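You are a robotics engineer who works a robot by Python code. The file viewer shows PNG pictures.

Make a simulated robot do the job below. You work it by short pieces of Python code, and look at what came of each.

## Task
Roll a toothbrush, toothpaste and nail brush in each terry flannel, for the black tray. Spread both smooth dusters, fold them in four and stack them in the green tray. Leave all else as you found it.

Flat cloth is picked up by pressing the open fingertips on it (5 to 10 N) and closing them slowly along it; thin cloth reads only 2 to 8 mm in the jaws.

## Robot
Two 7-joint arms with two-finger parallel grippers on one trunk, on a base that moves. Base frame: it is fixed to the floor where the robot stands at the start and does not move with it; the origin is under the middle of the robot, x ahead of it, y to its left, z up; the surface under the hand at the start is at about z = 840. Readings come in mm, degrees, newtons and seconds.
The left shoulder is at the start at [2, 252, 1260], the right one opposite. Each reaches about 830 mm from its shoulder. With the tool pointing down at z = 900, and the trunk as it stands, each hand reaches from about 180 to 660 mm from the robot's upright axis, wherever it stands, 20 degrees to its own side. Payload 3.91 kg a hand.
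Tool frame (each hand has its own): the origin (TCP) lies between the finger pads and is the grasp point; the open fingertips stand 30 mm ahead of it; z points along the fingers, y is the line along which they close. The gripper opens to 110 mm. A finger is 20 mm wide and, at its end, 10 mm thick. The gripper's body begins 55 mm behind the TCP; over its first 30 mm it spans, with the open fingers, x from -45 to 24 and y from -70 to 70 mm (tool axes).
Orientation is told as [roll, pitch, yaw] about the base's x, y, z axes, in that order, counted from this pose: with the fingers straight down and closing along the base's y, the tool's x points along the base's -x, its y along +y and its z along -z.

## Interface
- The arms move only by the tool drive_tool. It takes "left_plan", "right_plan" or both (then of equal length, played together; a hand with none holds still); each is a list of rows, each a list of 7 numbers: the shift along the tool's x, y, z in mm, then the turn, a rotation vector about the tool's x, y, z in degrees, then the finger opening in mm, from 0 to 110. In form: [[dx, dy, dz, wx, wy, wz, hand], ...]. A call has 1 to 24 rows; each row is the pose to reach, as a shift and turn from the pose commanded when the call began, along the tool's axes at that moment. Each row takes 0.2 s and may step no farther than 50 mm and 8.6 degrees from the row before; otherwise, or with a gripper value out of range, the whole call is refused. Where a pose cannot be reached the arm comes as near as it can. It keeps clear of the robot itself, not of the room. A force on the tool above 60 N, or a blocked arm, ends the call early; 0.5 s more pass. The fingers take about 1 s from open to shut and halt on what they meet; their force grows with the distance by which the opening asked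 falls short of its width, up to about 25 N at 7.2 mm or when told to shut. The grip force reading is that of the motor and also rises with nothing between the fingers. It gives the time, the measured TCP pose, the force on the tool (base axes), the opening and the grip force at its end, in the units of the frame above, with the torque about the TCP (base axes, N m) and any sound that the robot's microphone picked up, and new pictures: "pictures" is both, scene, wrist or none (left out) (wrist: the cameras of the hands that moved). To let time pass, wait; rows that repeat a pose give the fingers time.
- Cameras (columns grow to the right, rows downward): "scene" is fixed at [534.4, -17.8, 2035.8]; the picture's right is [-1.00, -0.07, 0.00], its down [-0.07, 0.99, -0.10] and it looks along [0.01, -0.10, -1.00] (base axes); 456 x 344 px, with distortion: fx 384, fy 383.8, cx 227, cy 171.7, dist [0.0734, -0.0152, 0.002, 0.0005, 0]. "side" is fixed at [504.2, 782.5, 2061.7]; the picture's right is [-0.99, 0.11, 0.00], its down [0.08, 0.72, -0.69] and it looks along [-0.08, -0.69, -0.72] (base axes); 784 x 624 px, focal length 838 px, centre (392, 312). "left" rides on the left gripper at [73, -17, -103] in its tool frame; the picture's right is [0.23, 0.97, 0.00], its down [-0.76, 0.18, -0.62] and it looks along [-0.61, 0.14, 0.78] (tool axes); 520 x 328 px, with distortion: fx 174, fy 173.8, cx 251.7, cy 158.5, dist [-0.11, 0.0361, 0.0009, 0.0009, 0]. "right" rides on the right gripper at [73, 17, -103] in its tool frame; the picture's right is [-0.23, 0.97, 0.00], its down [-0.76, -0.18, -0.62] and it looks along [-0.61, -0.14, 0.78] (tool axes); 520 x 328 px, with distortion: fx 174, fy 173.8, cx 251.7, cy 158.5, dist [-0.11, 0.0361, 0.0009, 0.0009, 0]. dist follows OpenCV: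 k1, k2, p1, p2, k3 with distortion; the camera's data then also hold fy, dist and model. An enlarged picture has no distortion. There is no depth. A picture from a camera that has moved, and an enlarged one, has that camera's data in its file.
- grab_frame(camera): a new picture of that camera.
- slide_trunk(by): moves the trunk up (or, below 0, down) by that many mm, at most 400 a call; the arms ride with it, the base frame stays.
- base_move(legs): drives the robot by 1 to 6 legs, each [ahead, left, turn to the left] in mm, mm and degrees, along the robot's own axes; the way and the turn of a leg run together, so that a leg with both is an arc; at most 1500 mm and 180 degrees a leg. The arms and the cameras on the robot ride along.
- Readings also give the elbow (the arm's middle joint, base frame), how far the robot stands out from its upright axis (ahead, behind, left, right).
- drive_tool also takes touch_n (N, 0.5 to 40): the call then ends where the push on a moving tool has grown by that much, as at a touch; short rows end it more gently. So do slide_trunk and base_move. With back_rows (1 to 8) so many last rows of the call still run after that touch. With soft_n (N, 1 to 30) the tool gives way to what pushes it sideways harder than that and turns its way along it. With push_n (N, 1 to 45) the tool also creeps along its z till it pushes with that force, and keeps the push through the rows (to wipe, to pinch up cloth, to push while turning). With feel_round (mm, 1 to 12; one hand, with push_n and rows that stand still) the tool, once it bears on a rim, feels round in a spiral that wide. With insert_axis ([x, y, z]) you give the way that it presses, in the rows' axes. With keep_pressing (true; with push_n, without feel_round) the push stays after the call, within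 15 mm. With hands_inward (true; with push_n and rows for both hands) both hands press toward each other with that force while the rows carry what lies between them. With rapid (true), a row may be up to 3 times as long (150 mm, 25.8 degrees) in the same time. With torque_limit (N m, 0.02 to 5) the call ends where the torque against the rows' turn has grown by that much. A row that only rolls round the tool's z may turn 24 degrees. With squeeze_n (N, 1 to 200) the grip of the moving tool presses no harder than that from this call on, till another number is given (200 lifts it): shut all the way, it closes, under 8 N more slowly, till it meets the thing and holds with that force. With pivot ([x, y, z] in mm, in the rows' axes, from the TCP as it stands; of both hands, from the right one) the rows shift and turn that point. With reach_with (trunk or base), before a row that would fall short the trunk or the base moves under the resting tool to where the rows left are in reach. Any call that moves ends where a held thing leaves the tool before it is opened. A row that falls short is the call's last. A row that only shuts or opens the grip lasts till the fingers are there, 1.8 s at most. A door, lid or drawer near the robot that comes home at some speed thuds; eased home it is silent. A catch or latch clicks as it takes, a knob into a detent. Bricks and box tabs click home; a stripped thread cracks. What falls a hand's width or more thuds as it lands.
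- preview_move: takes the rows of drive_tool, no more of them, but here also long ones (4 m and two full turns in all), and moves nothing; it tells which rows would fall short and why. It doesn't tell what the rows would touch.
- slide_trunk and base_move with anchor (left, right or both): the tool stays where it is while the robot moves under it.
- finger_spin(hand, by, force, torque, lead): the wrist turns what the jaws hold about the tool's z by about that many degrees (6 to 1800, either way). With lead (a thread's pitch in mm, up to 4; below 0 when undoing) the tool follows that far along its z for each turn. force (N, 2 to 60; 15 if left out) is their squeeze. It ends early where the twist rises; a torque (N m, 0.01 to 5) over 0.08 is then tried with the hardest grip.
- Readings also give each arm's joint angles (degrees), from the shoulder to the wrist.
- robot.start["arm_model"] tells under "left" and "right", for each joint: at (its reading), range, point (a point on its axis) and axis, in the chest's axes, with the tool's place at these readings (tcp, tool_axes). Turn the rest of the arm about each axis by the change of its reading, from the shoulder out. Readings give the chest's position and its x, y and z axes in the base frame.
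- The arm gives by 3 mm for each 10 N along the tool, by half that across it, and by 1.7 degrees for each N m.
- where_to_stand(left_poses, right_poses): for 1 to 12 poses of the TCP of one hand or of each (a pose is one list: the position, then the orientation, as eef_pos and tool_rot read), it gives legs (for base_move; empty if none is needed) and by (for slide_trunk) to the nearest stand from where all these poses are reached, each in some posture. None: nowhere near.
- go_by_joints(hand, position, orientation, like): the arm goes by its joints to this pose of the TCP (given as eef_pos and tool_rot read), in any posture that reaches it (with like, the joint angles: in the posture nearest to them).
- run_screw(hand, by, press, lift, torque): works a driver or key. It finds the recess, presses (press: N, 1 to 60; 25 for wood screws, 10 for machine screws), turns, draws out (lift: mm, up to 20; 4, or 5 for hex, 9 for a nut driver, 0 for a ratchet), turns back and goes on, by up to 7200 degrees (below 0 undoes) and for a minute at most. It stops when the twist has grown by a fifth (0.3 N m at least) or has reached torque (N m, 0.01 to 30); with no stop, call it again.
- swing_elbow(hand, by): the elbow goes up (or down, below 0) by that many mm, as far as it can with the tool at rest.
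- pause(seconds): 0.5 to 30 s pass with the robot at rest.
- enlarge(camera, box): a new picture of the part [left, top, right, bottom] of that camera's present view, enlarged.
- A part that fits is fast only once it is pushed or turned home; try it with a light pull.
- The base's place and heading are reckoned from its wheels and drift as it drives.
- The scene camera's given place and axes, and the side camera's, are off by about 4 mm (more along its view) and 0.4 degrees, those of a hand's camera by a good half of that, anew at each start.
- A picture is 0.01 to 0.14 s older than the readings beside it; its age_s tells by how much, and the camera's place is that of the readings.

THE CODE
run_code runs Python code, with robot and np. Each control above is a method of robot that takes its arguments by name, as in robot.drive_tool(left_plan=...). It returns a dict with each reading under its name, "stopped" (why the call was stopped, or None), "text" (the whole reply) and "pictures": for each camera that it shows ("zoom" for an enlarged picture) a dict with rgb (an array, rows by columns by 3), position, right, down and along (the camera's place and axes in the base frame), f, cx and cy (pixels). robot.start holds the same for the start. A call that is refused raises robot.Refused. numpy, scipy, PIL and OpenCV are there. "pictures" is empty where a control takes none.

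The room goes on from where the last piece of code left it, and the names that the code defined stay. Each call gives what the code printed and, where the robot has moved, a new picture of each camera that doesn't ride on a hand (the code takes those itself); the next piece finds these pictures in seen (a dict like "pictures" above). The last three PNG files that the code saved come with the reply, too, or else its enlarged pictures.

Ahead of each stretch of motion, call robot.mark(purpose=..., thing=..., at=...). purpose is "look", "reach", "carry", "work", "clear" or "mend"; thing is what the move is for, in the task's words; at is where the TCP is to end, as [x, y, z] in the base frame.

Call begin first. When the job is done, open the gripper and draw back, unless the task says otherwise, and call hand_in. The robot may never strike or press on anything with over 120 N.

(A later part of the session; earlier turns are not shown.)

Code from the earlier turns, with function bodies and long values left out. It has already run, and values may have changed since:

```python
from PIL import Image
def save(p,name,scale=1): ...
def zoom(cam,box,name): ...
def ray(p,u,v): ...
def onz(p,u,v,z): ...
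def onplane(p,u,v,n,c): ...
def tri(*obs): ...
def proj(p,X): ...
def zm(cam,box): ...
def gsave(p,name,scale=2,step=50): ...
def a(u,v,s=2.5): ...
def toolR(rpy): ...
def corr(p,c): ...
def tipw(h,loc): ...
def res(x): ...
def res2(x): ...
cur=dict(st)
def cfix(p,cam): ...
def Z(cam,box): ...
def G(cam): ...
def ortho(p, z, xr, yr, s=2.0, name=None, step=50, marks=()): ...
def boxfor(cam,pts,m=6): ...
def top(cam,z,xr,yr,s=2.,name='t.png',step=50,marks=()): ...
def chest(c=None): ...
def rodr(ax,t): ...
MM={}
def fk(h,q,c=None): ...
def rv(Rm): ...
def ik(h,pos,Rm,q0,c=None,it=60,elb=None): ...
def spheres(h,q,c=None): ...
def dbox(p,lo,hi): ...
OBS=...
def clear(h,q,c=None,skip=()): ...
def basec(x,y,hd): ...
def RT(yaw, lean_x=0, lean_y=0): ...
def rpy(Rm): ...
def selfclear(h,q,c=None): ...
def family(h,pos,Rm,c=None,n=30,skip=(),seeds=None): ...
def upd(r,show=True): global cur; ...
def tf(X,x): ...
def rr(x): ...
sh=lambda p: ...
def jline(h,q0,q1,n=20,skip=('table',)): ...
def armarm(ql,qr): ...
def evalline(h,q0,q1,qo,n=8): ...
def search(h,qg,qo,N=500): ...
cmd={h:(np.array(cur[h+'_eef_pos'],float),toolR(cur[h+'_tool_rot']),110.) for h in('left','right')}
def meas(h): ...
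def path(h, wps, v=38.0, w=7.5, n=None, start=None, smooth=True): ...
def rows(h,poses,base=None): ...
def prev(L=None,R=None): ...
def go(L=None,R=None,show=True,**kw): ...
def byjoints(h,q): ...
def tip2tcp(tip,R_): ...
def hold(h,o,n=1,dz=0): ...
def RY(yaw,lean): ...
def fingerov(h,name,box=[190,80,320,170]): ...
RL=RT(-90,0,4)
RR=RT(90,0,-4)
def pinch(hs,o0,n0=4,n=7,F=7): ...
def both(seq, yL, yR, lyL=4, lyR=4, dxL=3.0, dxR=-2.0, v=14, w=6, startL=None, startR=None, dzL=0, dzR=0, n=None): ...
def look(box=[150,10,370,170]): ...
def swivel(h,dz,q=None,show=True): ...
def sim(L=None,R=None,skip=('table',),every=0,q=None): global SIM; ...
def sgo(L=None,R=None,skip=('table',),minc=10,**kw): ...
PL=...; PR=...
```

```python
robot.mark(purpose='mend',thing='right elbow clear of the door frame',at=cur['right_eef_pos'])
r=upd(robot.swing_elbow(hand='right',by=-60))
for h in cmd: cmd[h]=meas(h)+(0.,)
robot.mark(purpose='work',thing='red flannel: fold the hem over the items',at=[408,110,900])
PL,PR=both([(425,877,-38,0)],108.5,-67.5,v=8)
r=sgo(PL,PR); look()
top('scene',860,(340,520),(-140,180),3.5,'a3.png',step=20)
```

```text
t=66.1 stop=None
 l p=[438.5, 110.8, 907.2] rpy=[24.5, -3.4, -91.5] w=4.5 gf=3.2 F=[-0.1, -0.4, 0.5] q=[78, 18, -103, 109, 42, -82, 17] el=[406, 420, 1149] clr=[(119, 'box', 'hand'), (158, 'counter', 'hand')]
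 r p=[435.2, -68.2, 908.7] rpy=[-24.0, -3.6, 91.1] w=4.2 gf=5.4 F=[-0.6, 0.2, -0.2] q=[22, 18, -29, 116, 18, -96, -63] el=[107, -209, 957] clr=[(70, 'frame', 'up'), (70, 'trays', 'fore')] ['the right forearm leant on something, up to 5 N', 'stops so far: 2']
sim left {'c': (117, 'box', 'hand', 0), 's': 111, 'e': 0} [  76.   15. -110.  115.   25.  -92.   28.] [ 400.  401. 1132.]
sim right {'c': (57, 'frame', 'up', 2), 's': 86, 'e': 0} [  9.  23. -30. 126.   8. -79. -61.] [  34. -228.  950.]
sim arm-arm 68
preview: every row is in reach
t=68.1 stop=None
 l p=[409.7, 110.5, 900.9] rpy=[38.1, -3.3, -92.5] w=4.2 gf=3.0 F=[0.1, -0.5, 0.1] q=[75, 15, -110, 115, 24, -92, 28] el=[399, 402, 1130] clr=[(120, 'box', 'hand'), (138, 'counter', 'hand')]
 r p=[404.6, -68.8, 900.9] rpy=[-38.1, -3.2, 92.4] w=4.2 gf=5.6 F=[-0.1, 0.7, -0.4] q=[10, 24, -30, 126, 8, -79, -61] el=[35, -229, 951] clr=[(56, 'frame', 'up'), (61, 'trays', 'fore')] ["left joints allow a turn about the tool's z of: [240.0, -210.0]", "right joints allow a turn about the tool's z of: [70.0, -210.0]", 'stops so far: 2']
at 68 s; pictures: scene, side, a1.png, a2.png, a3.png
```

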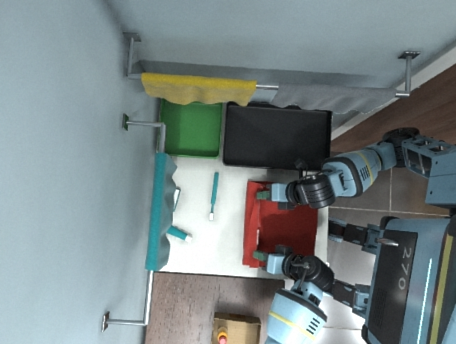

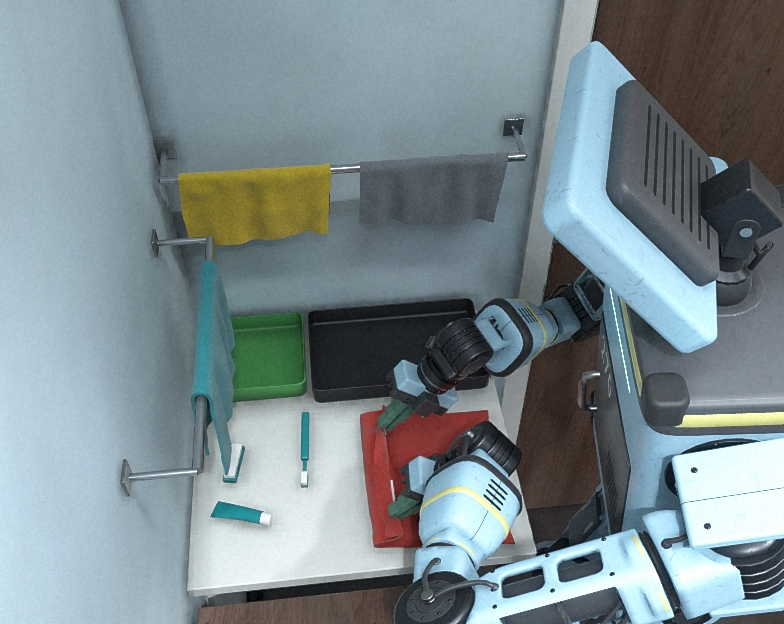

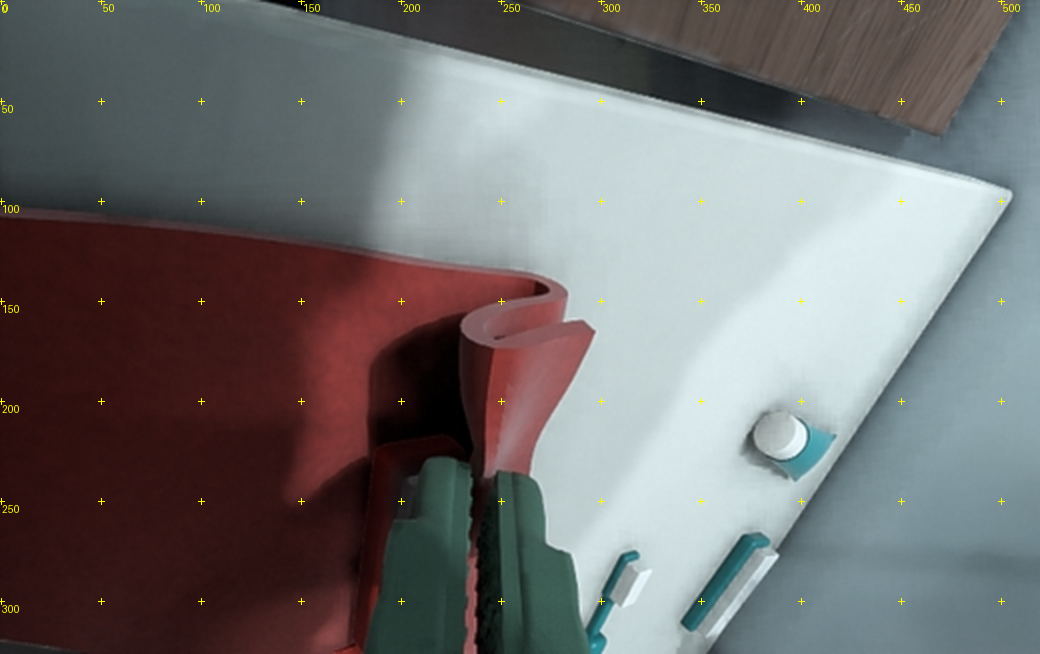

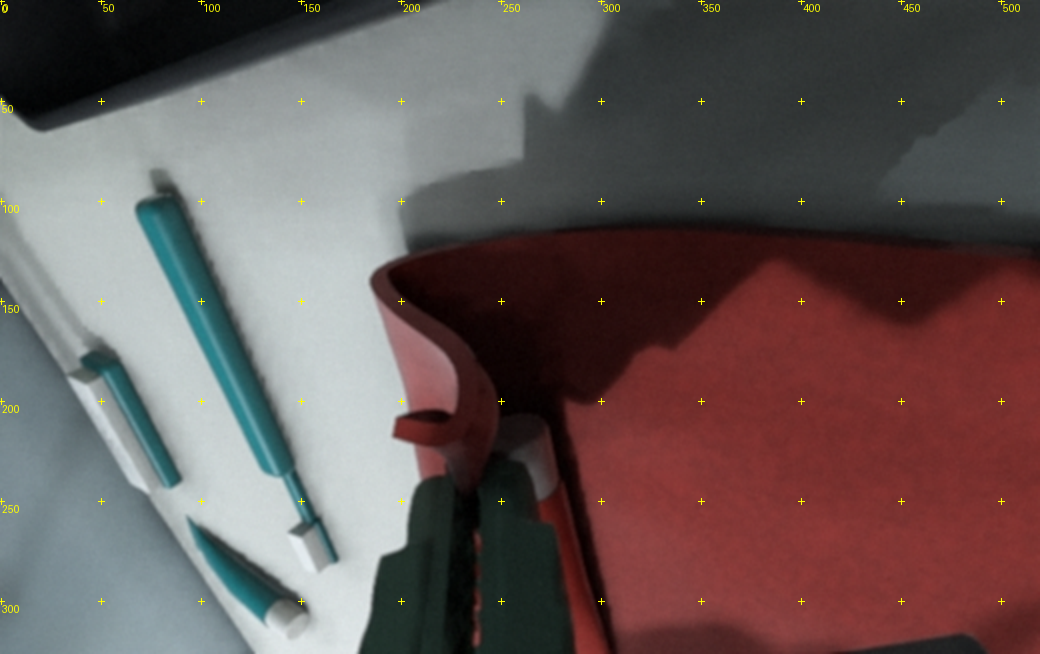

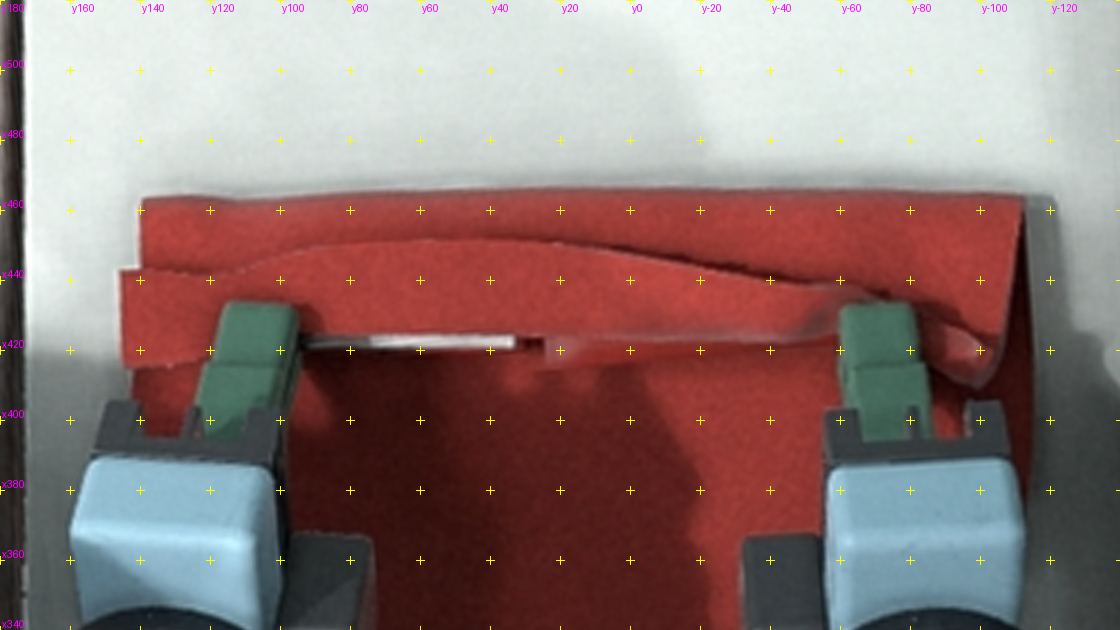

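```python
PL,PR=both([(412,871,-38,0)],108.5,-67.5,v=7)
a_,b_=both([(411,873,-36,24),(411,875,-34,34),(416,905,-20,60)],108.5,-67.5,v=12,startL=PL[-1],startR=PR[-1],n=6)
PL+=a_;PR+=b_
r=sgo(PL,PR); look([130,10,390,190])
top('scene',860,(340,520),(-140,180),3.5,'a3.png',step=20)
```

```text
sim left {'c': (120, 'box', 'hand', 0), 's': 99, 'e': 0.1} [ 78.  19. -99. 114.  48. -86.  18.] [ 407.  423. 1154.]
sim right {'c': (54, 'frame', 'up', 4), 's': 79, 'e': 0.2} [  22.   19.  -28.  123.   21. -105.  -61.] [ 106. -216.  959.]
sim arm-arm 71
preview: every row is in reach
t=70.4 stop=None
 l p=[408.7, 110.4, 933.2] rpy=[20.0, -4.1, -91.3] w=60.5 gf=0.1 F=[0.0, -0.4, -0.2] q=[78, 19, -99, 114, 48, -86, 18] el=[407, 424, 1154] clr=[(143, 'box', 'hand'), (185, 'counter', 'hand')]
 r p=[403.5, -69.8, 933.1] rpy=[-20.4, -3.7, 91.3] w=60.2 gf=0.0 F=[-0.2, 0.3, -0.2] q=[22, 19, -28, 123, 21, -105, -61] el=[105, -218, 960] clr=[(62, 'frame', 'up'), (78, 'trays', 'up')] ["left joints allow a turn about the tool's z of: [230.0, -210.0]", "right joints allow a turn about the tool's z of: [80.0, -190.0]", 'stops so far: 2']
at 70 s; pictures: scene, side, a1.png, a2.png, a3.png
```

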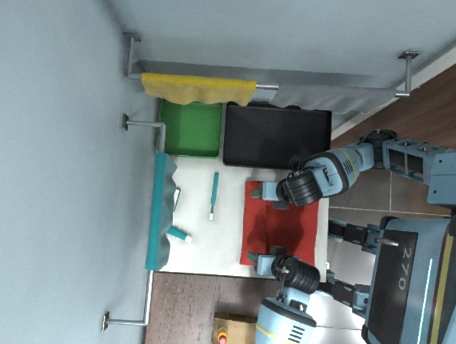

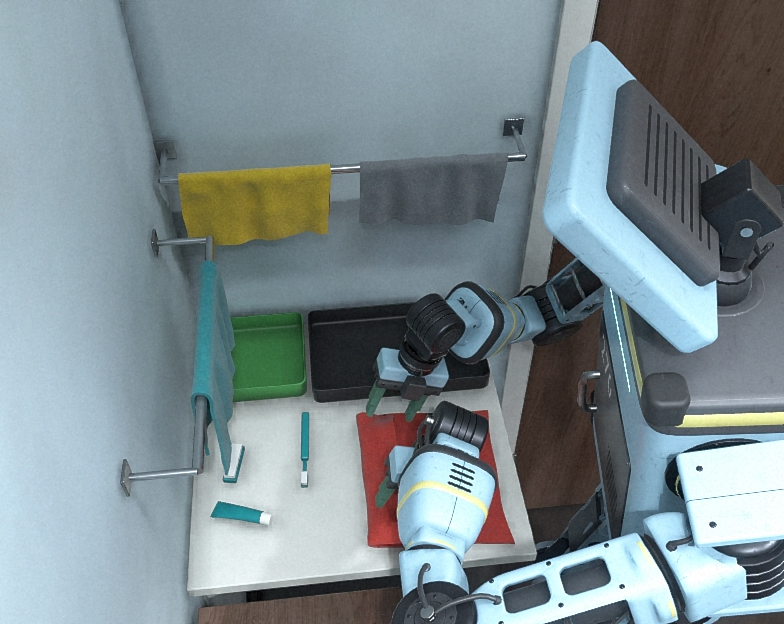

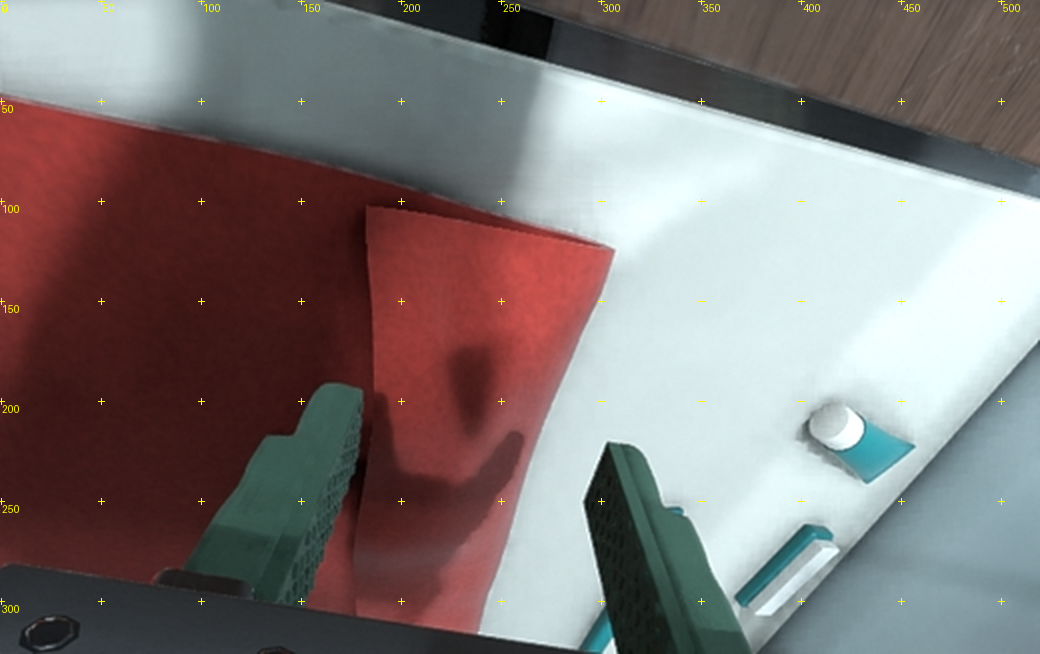

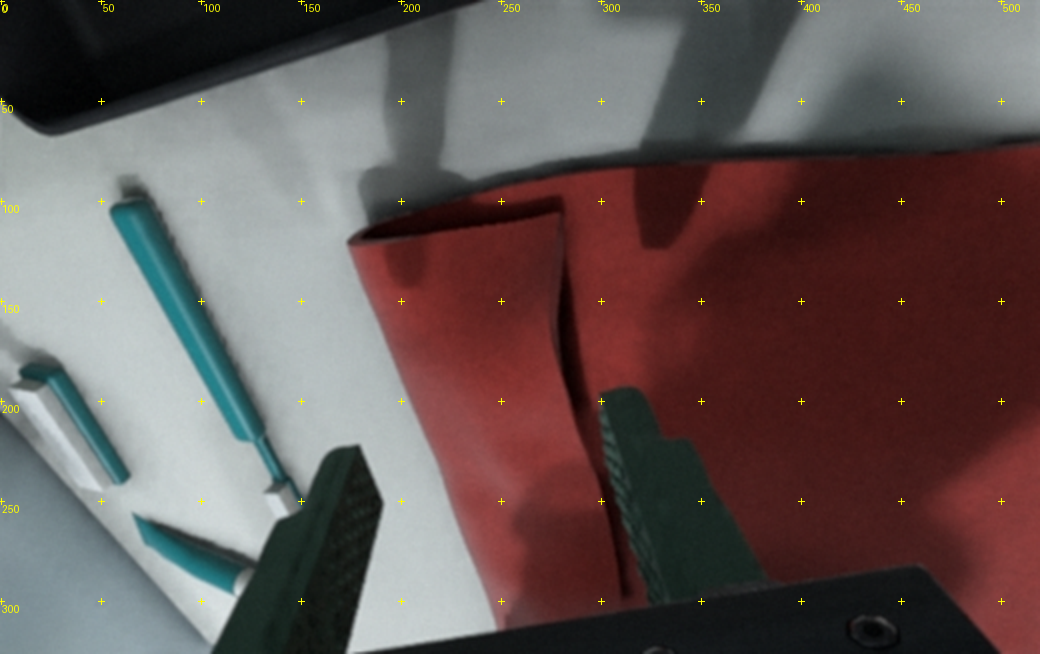

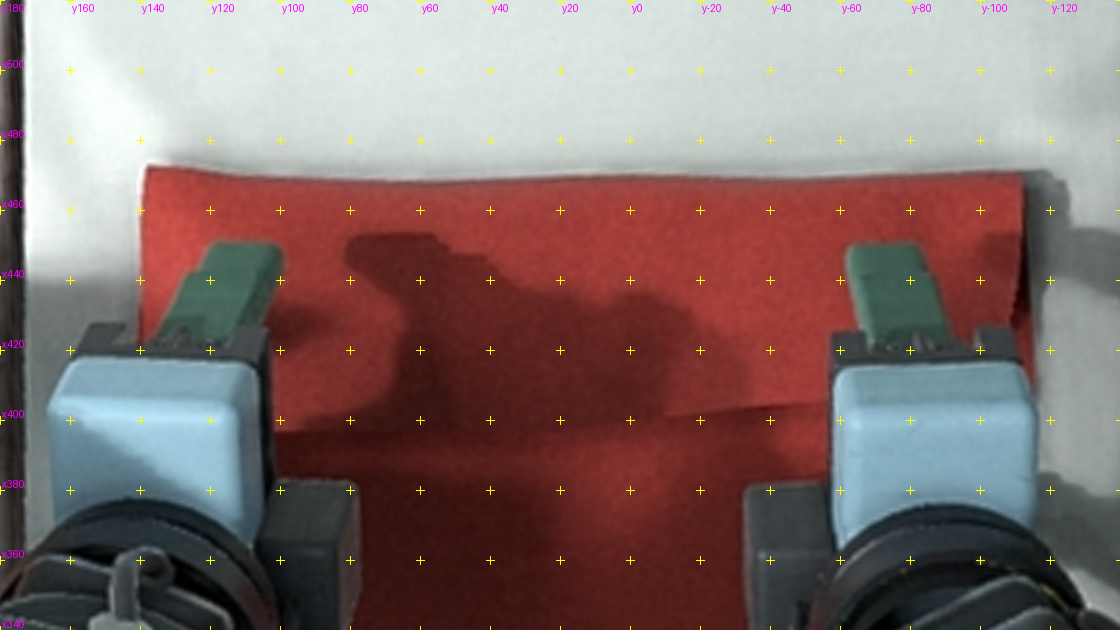

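```python
yL,yR=80,-46
robot.mark(purpose='work',thing='red flannel: roll',at=[444,85,874])
PL,PR=both([(438,885,0,70),(439,868,3,70)],yL,yR,10,10,v=22)
a_,b_=both([(440,845,4,70)],yL,yR,10,10,v=7,startL=PL[-1],startR=PR[-1])
PL+=a_;PR+=b_
r=sgo(PL,PR); look([130,10,390,190])
top('scene',860,(340,520),(-140,180),3.5,'a3.png',step=20)
```

```text
sim left {'c': (114, 'box', 'hand', 8), 's': 162, 'e': 0} [ 72.  17. -92.  89.  72. -71.  -8.] [ 395.  414. 1123.]
sim right {'c': (53, 'trays', 'up', 2), 's': 107, 'e': 0.1} [  34.   13.  -31.   93.   37. -109.  -62.] [ 175. -194.  982.]
sim arm-arm 66
preview: every row is in reach
t=72.6 stop=None
 l p=[444.3, 85.4, 875.3] rpy=[-3.6, -10.3, -89.6] w=69.5 gf=0.1 F=[0.0, -0.4, -0.1] q=[72, 17, -92, 89, 71, -71, -8] el=[395, 416, 1123] clr=[(113, 'box', 'hand'), (121, 'teal', 'wrist')]
 r p=[440.1, -50.9, 875.1] rpy=[4.1, -10.2, 89.5] w=70.0 gf=0.0 F=[-0.4, 0.3, -0.1] q=[38, 19, -39, 93, 46, -104, -56] el=[185, -225, 1001] clr=[(56, 'frame', 'up'), (67, 'grey', 'up')] ["left joints allow a turn about the tool's z of: [160.0, -210.0]", "right joints allow a turn about the tool's z of: [240.0, -130.0]", 'stops so far: 2']
at 73 s; pictures: scene, side, a1.png, a2.png, a3.png
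```

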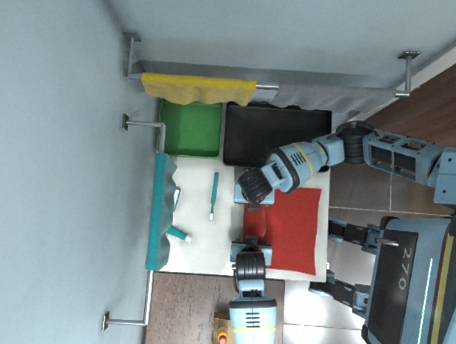

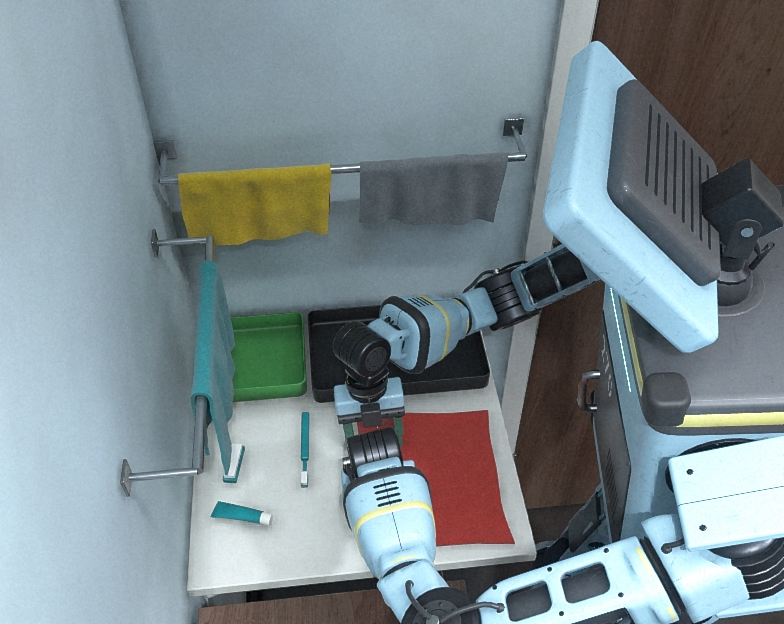

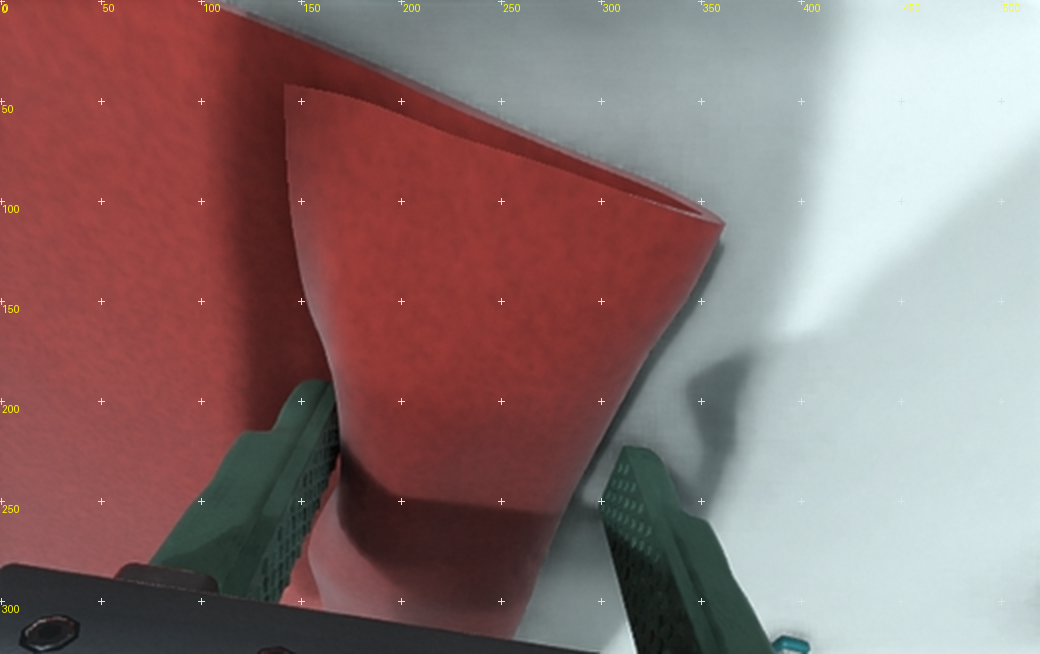

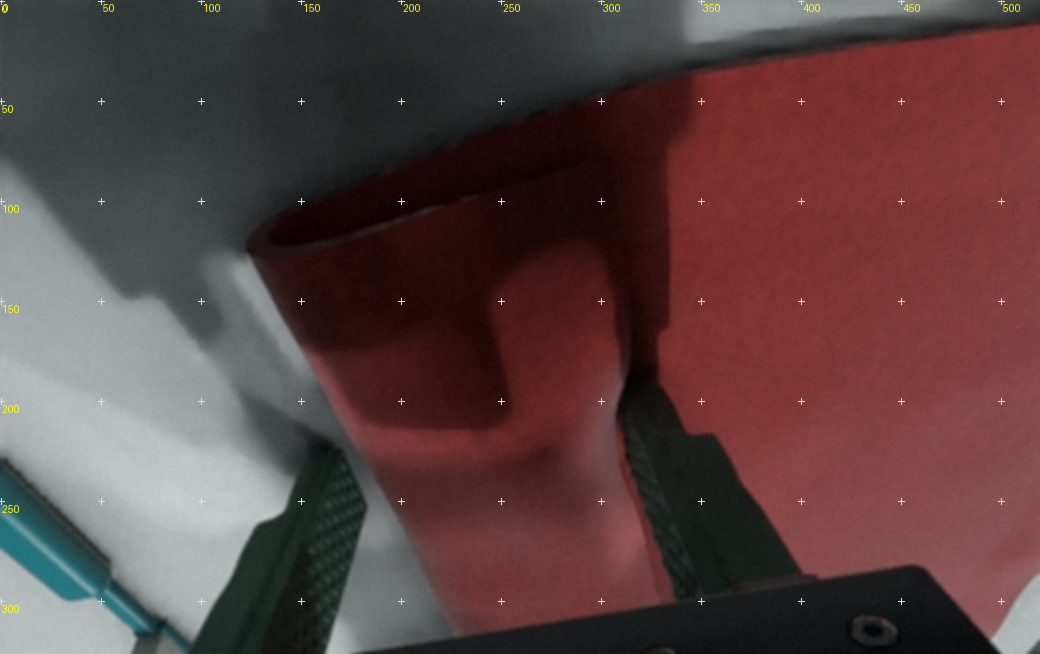

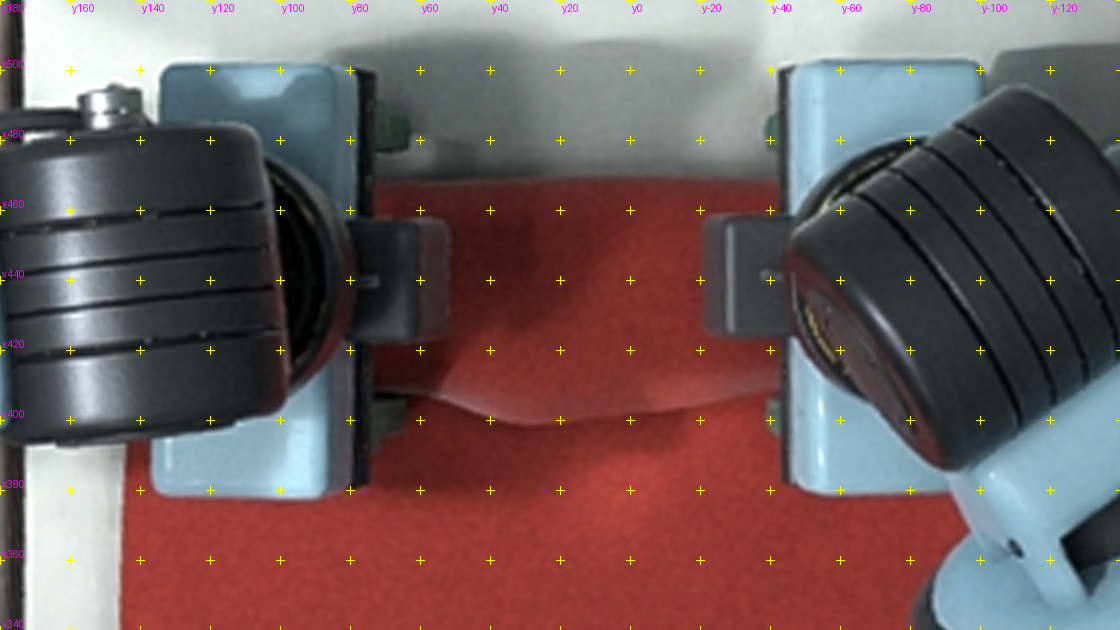

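```python
PL,PR=both([(435,845,2,50),(434,845,2,40)],yL,yR,10,10,n=4)
PL+=[(PL[-1][0],PL[-1][1],0)];PR+=[(PR[-1][0],PR[-1][1],0)]
r=go(PL[:4],PR[:4],squeeze_n=12,show=False); r=go(PL[4:],PR[4:]); look([130,10,390,190])
top('scene',860,(340,520),(-140,180),3.5,'a3.png',step=20)
```

```text
t=76.0 stop=None
 l p=[437.4, 85.4, 875.4] rpy=[-1.8, -10.3, -90.2] w=40.0 gf=11.9 F=[0.3, -0.9, 1.9] q=[72, 18, -92, 92, 68, -71, -5] el=[394, 418, 1122] clr=[(113, 'box', 'hand'), (133, 'teal', 'wrist')]
 r p=[433.1, -50.8, 875.8] rpy=[1.8, -10.1, 89.9] w=34.2 gf=11.6 F=[3.0, 0.5, 2.2] q=[37, 20, -39, 97, 45, -103, -55] el=[175, -230, 997] clr=[(50, 'frame', 'up'), (68, 'rwall', 'up')] ["left joints allow a turn about the tool's z of: [170.0, -210.0]", "right joints allow a turn about the tool's z of: [250.0, -130.0]", 'stops so far: 2']
at 77 s; pictures: scene, side, a1.png, a2.png, a3.png
```

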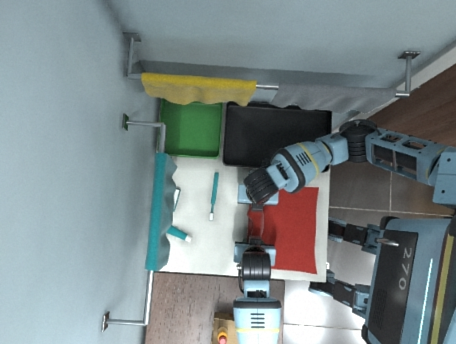

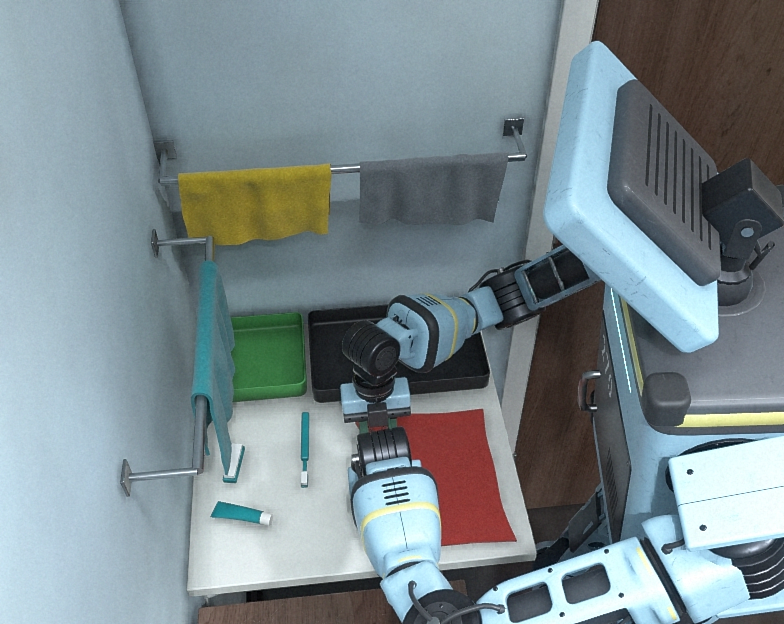

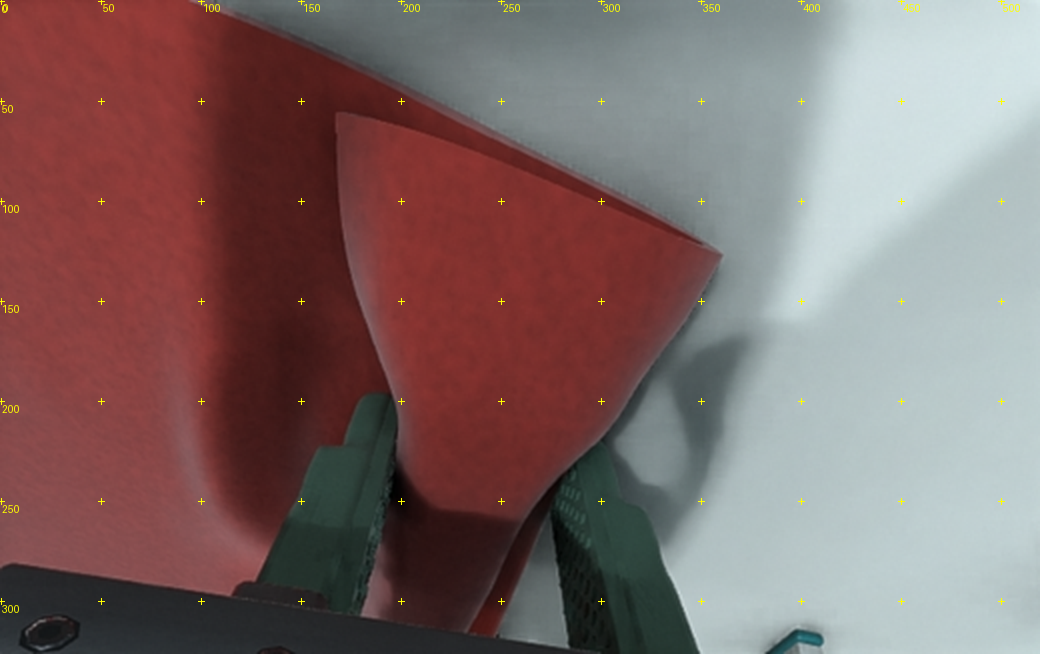

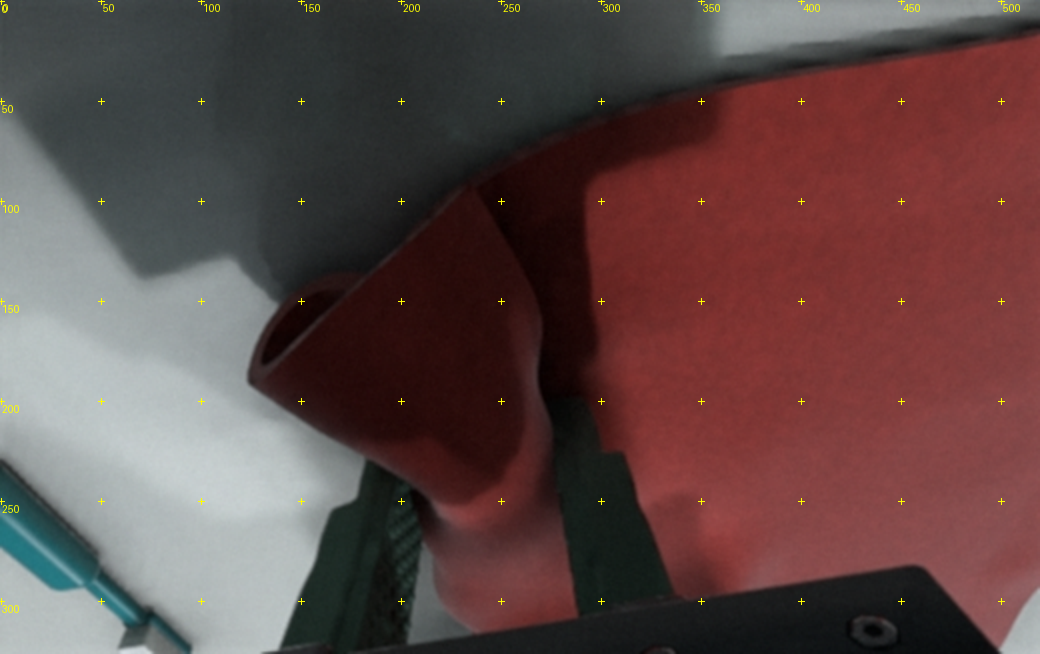

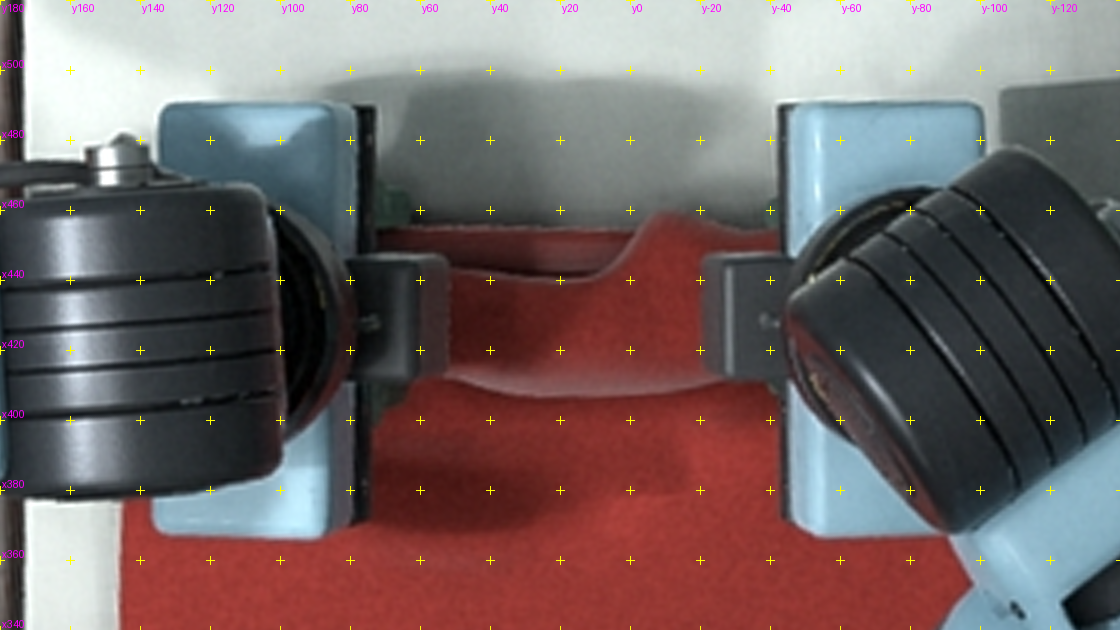

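```python
def bright(p,name,g=0.7,sc=2):
    I=Image.fromarray((255*(p['rgb']/255.)**g).astype(np.uint8)); I.resize((int(I.width*sc),int(I.height*sc)),Image.LANCZOS).save(name)
bright(Z('scene',boxfor('scene',[[480,100,850],[390,-70,850]],0)),'a1.png',0.8,2.4)
bright(Z('left',[200,110,310,185]),'a2.png')
bright(Z('right',[190,100,300,175]),'a3.png',0.6)
```

```text
at 82 s; pictures: a1.png, a2.png, a3.png
```

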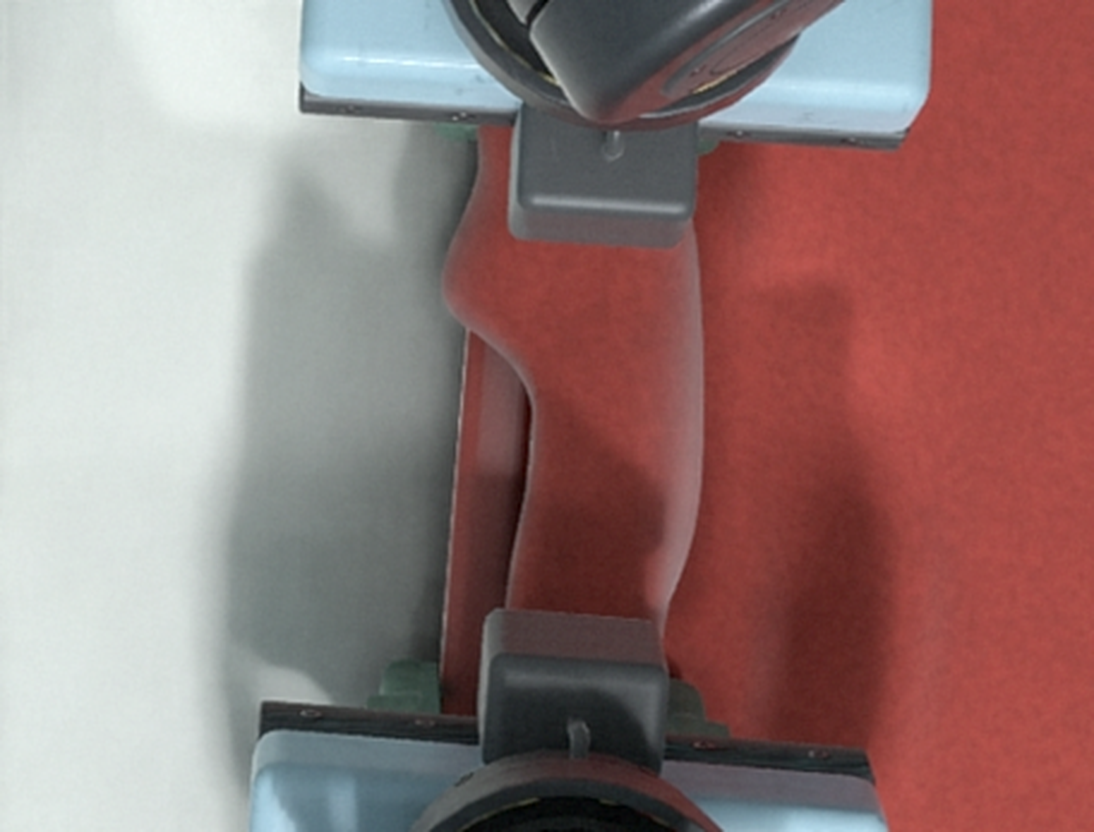

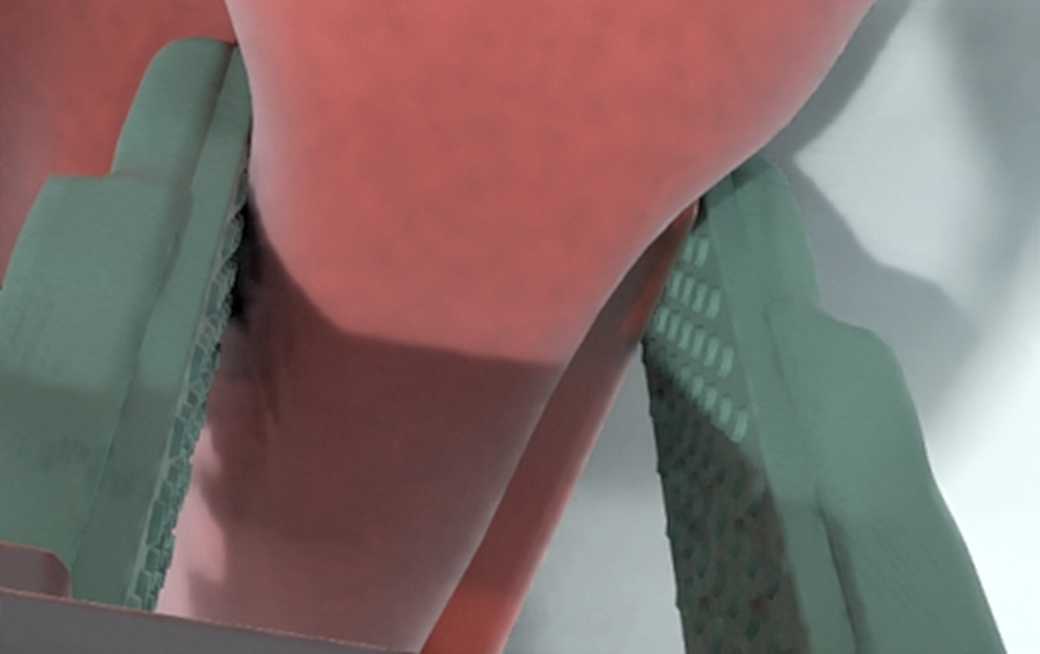

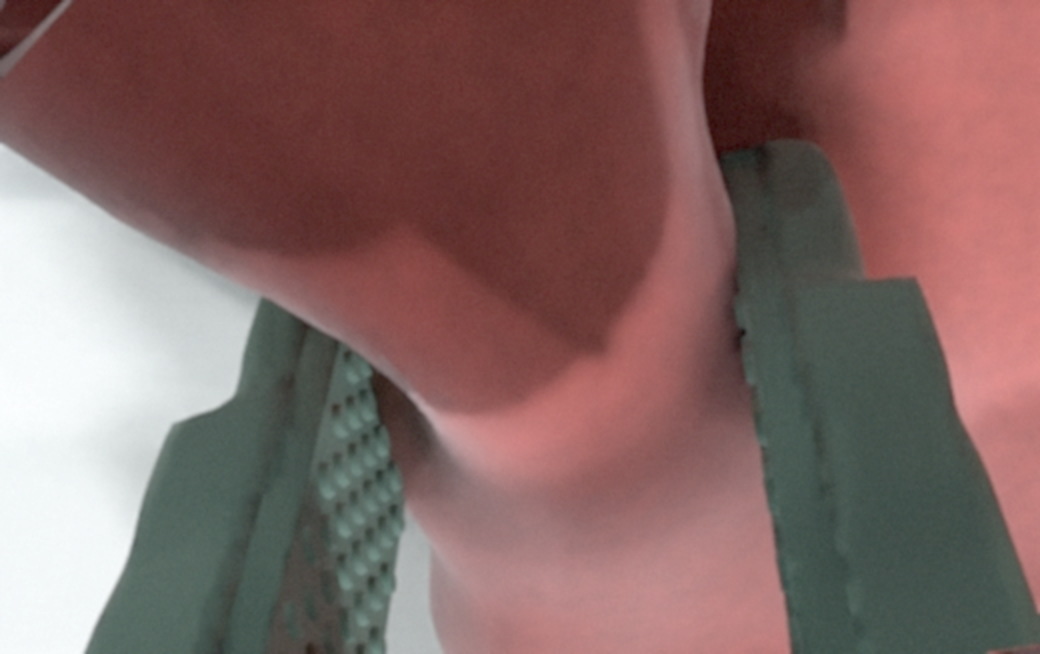

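```python
robot.mark(purpose='mend',thing='red flannel: cover the toothbrush handle again',at=[447,85,875])
PL,PR=both([(445,845.5,2,66)],yL,yR,10,10,n=4)
r=go(PL+[PL[-1]],PR+[PR[-1]])
bright(Z('scene',boxfor('scene',[[480,100,850],[390,-70,850]],0)),'a1.png',0.8,2.4)
bright(Z('left',[160,40,360,185]),'a2.png')
bright(Z('right',[150,40,350,185]),'a3.png',0.6)
```

```text
t=83.0 stop=None
 l p=[449.0, 85.3, 875.6] rpy=[-2.0, -10.1, -89.8] w=66.2 gf=0.0 F=[-0.2, -0.5, -0.1] q=[72, 17, -92, 90, 70, -71, -7] el=[395, 415, 1123] clr=[(113, 'box', 'hand'), (122, 'teal', 'wrist')]
 r p=[444.1, -51.0, 876.0] rpy=[1.9, -10.1, 89.9] w=65.5 gf=0.0 F=[0.2, 0.3, 0.2] q=[38, 20, -40, 94, 45, -102, -56] el=[184, -226, 1000] clr=[(54, 'frame', 'up'), (66, 'grey', 'up')] ["left joints allow a turn about the tool's z of: [170.0, -210.0]", "right joints allow a turn about the tool's z of: [250.0, -130.0]", 'stops so far: 2']
at 83 s; pictures: scene, side, a1.png, a2.png, a3.png
```

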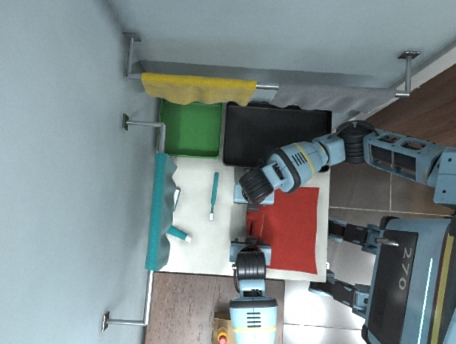

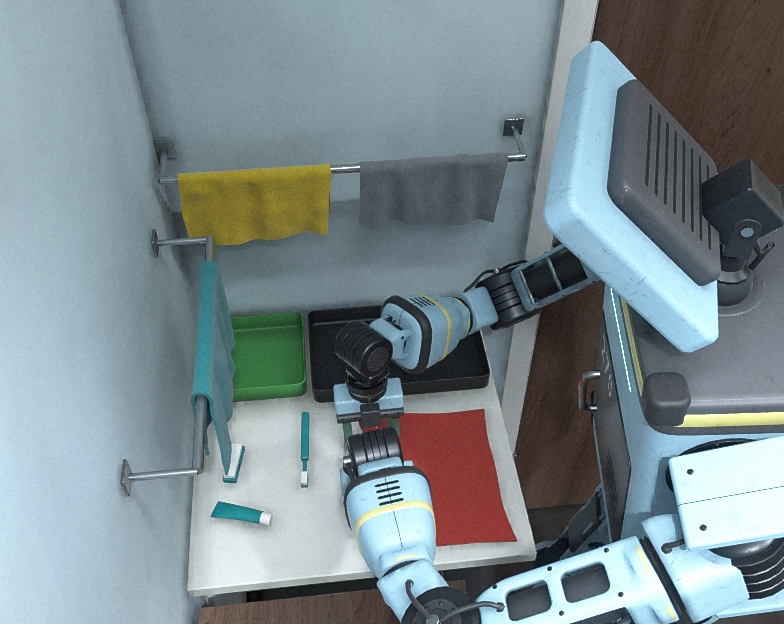

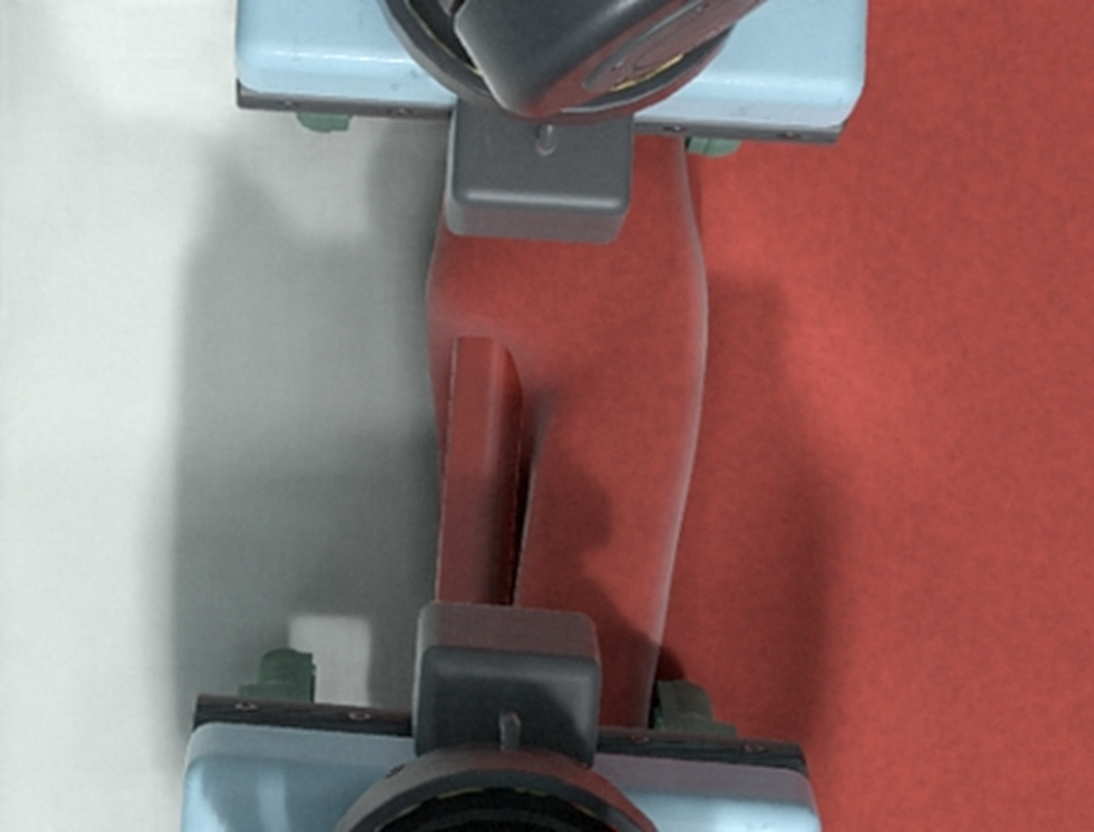

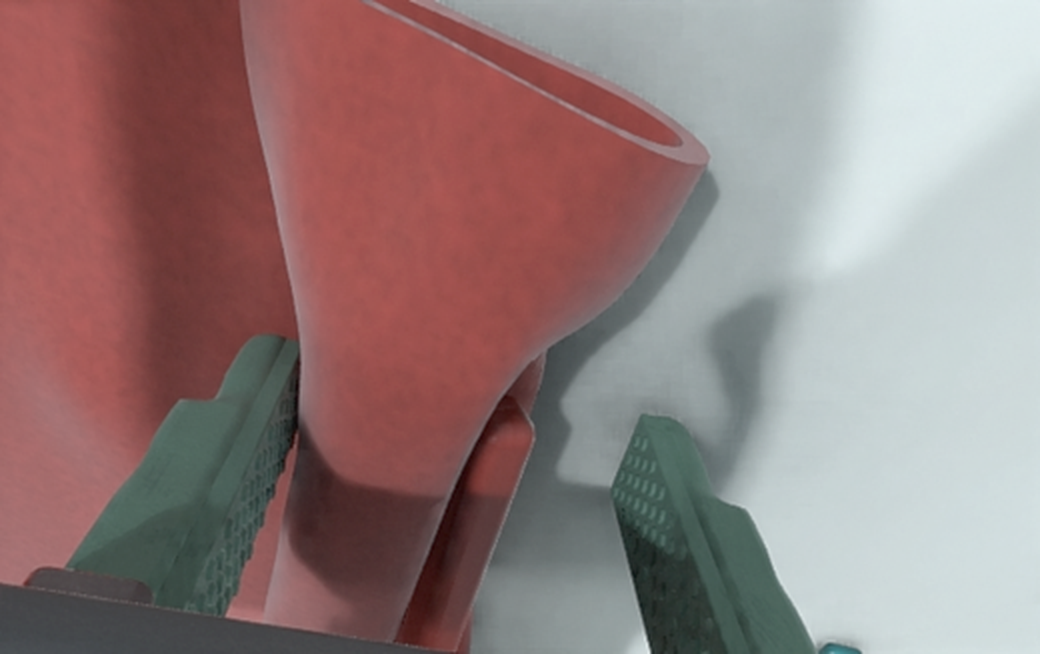

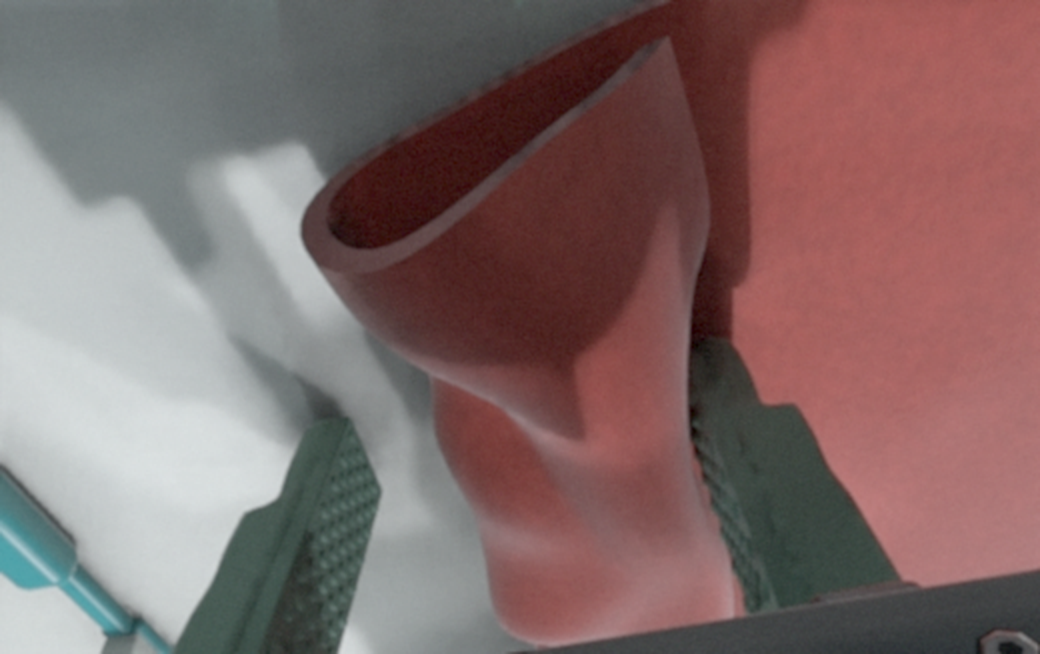

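```python
PL,PR=both([(444,880,0,68),(440,905,-3,60)],yL+8,yR-8,10,10,v=20)
r=sgo(PL,PR)
bright(Z('scene',boxfor('scene',[[480,150,850],[390,-120,850]],0)),'a1.png',0.8,2.4)
bright(Z('left',boxfor('left',[[480,150,840],[390,150,840],[480,-20,870],[390,-20,870]],0)),'a2.png')
bright(Z('right',boxfor('right',[[480,-120,840],[390,-120,840],[480,40,870],[390,40,870]],0)),'a3.png',0.6)
```

```text
sim left {'c': (119, 'box', 'hand', 0), 's': 173, 'e': 0} [ 77.  20. -91. 101.  67. -76.   0.] [ 405.  432. 1152.]
sim right {'c': (37, 'frame', 'up', 3), 's': 143, 'e': 0} [  39.   22.  -36.  105.   47. -107.  -52.] [ 182. -243. 1008.]
sim arm-arm 73
preview: every row is in reach
t=84.8 stop=None
 l p=[441.0, 93.8, 935.3] rpy=[3.2, -9.9, -90.6] w=61.5 gf=0.1 F=[0.1, -0.3, 0.0] q=[78, 20, -92, 101, 68, -76, 1] el=[407, 432, 1156] clr=[(146, 'box', 'hand'), (146, 'teal', 'hand')]
 r p=[436.5, -59.5, 935.4] rpy=[-3.2, -10.1, 90.7] w=59.5 gf=0.0 F=[-0.2, 0.1, -0.4] q=[43, 27, -43, 105, 52, -103, -48] el=[189, -266, 1026] clr=[(14, 'frame', 'up'), (32, 'rwall', 'up')] ["left joints allow a turn about the tool's z of: [180.0, -210.0]", "right joints allow a turn about the tool's z of: [230.0, -130.0]", 'stops so far: 2']
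at 85 s; pictures: scene, side, a1.png, a2.png, a3.png
```

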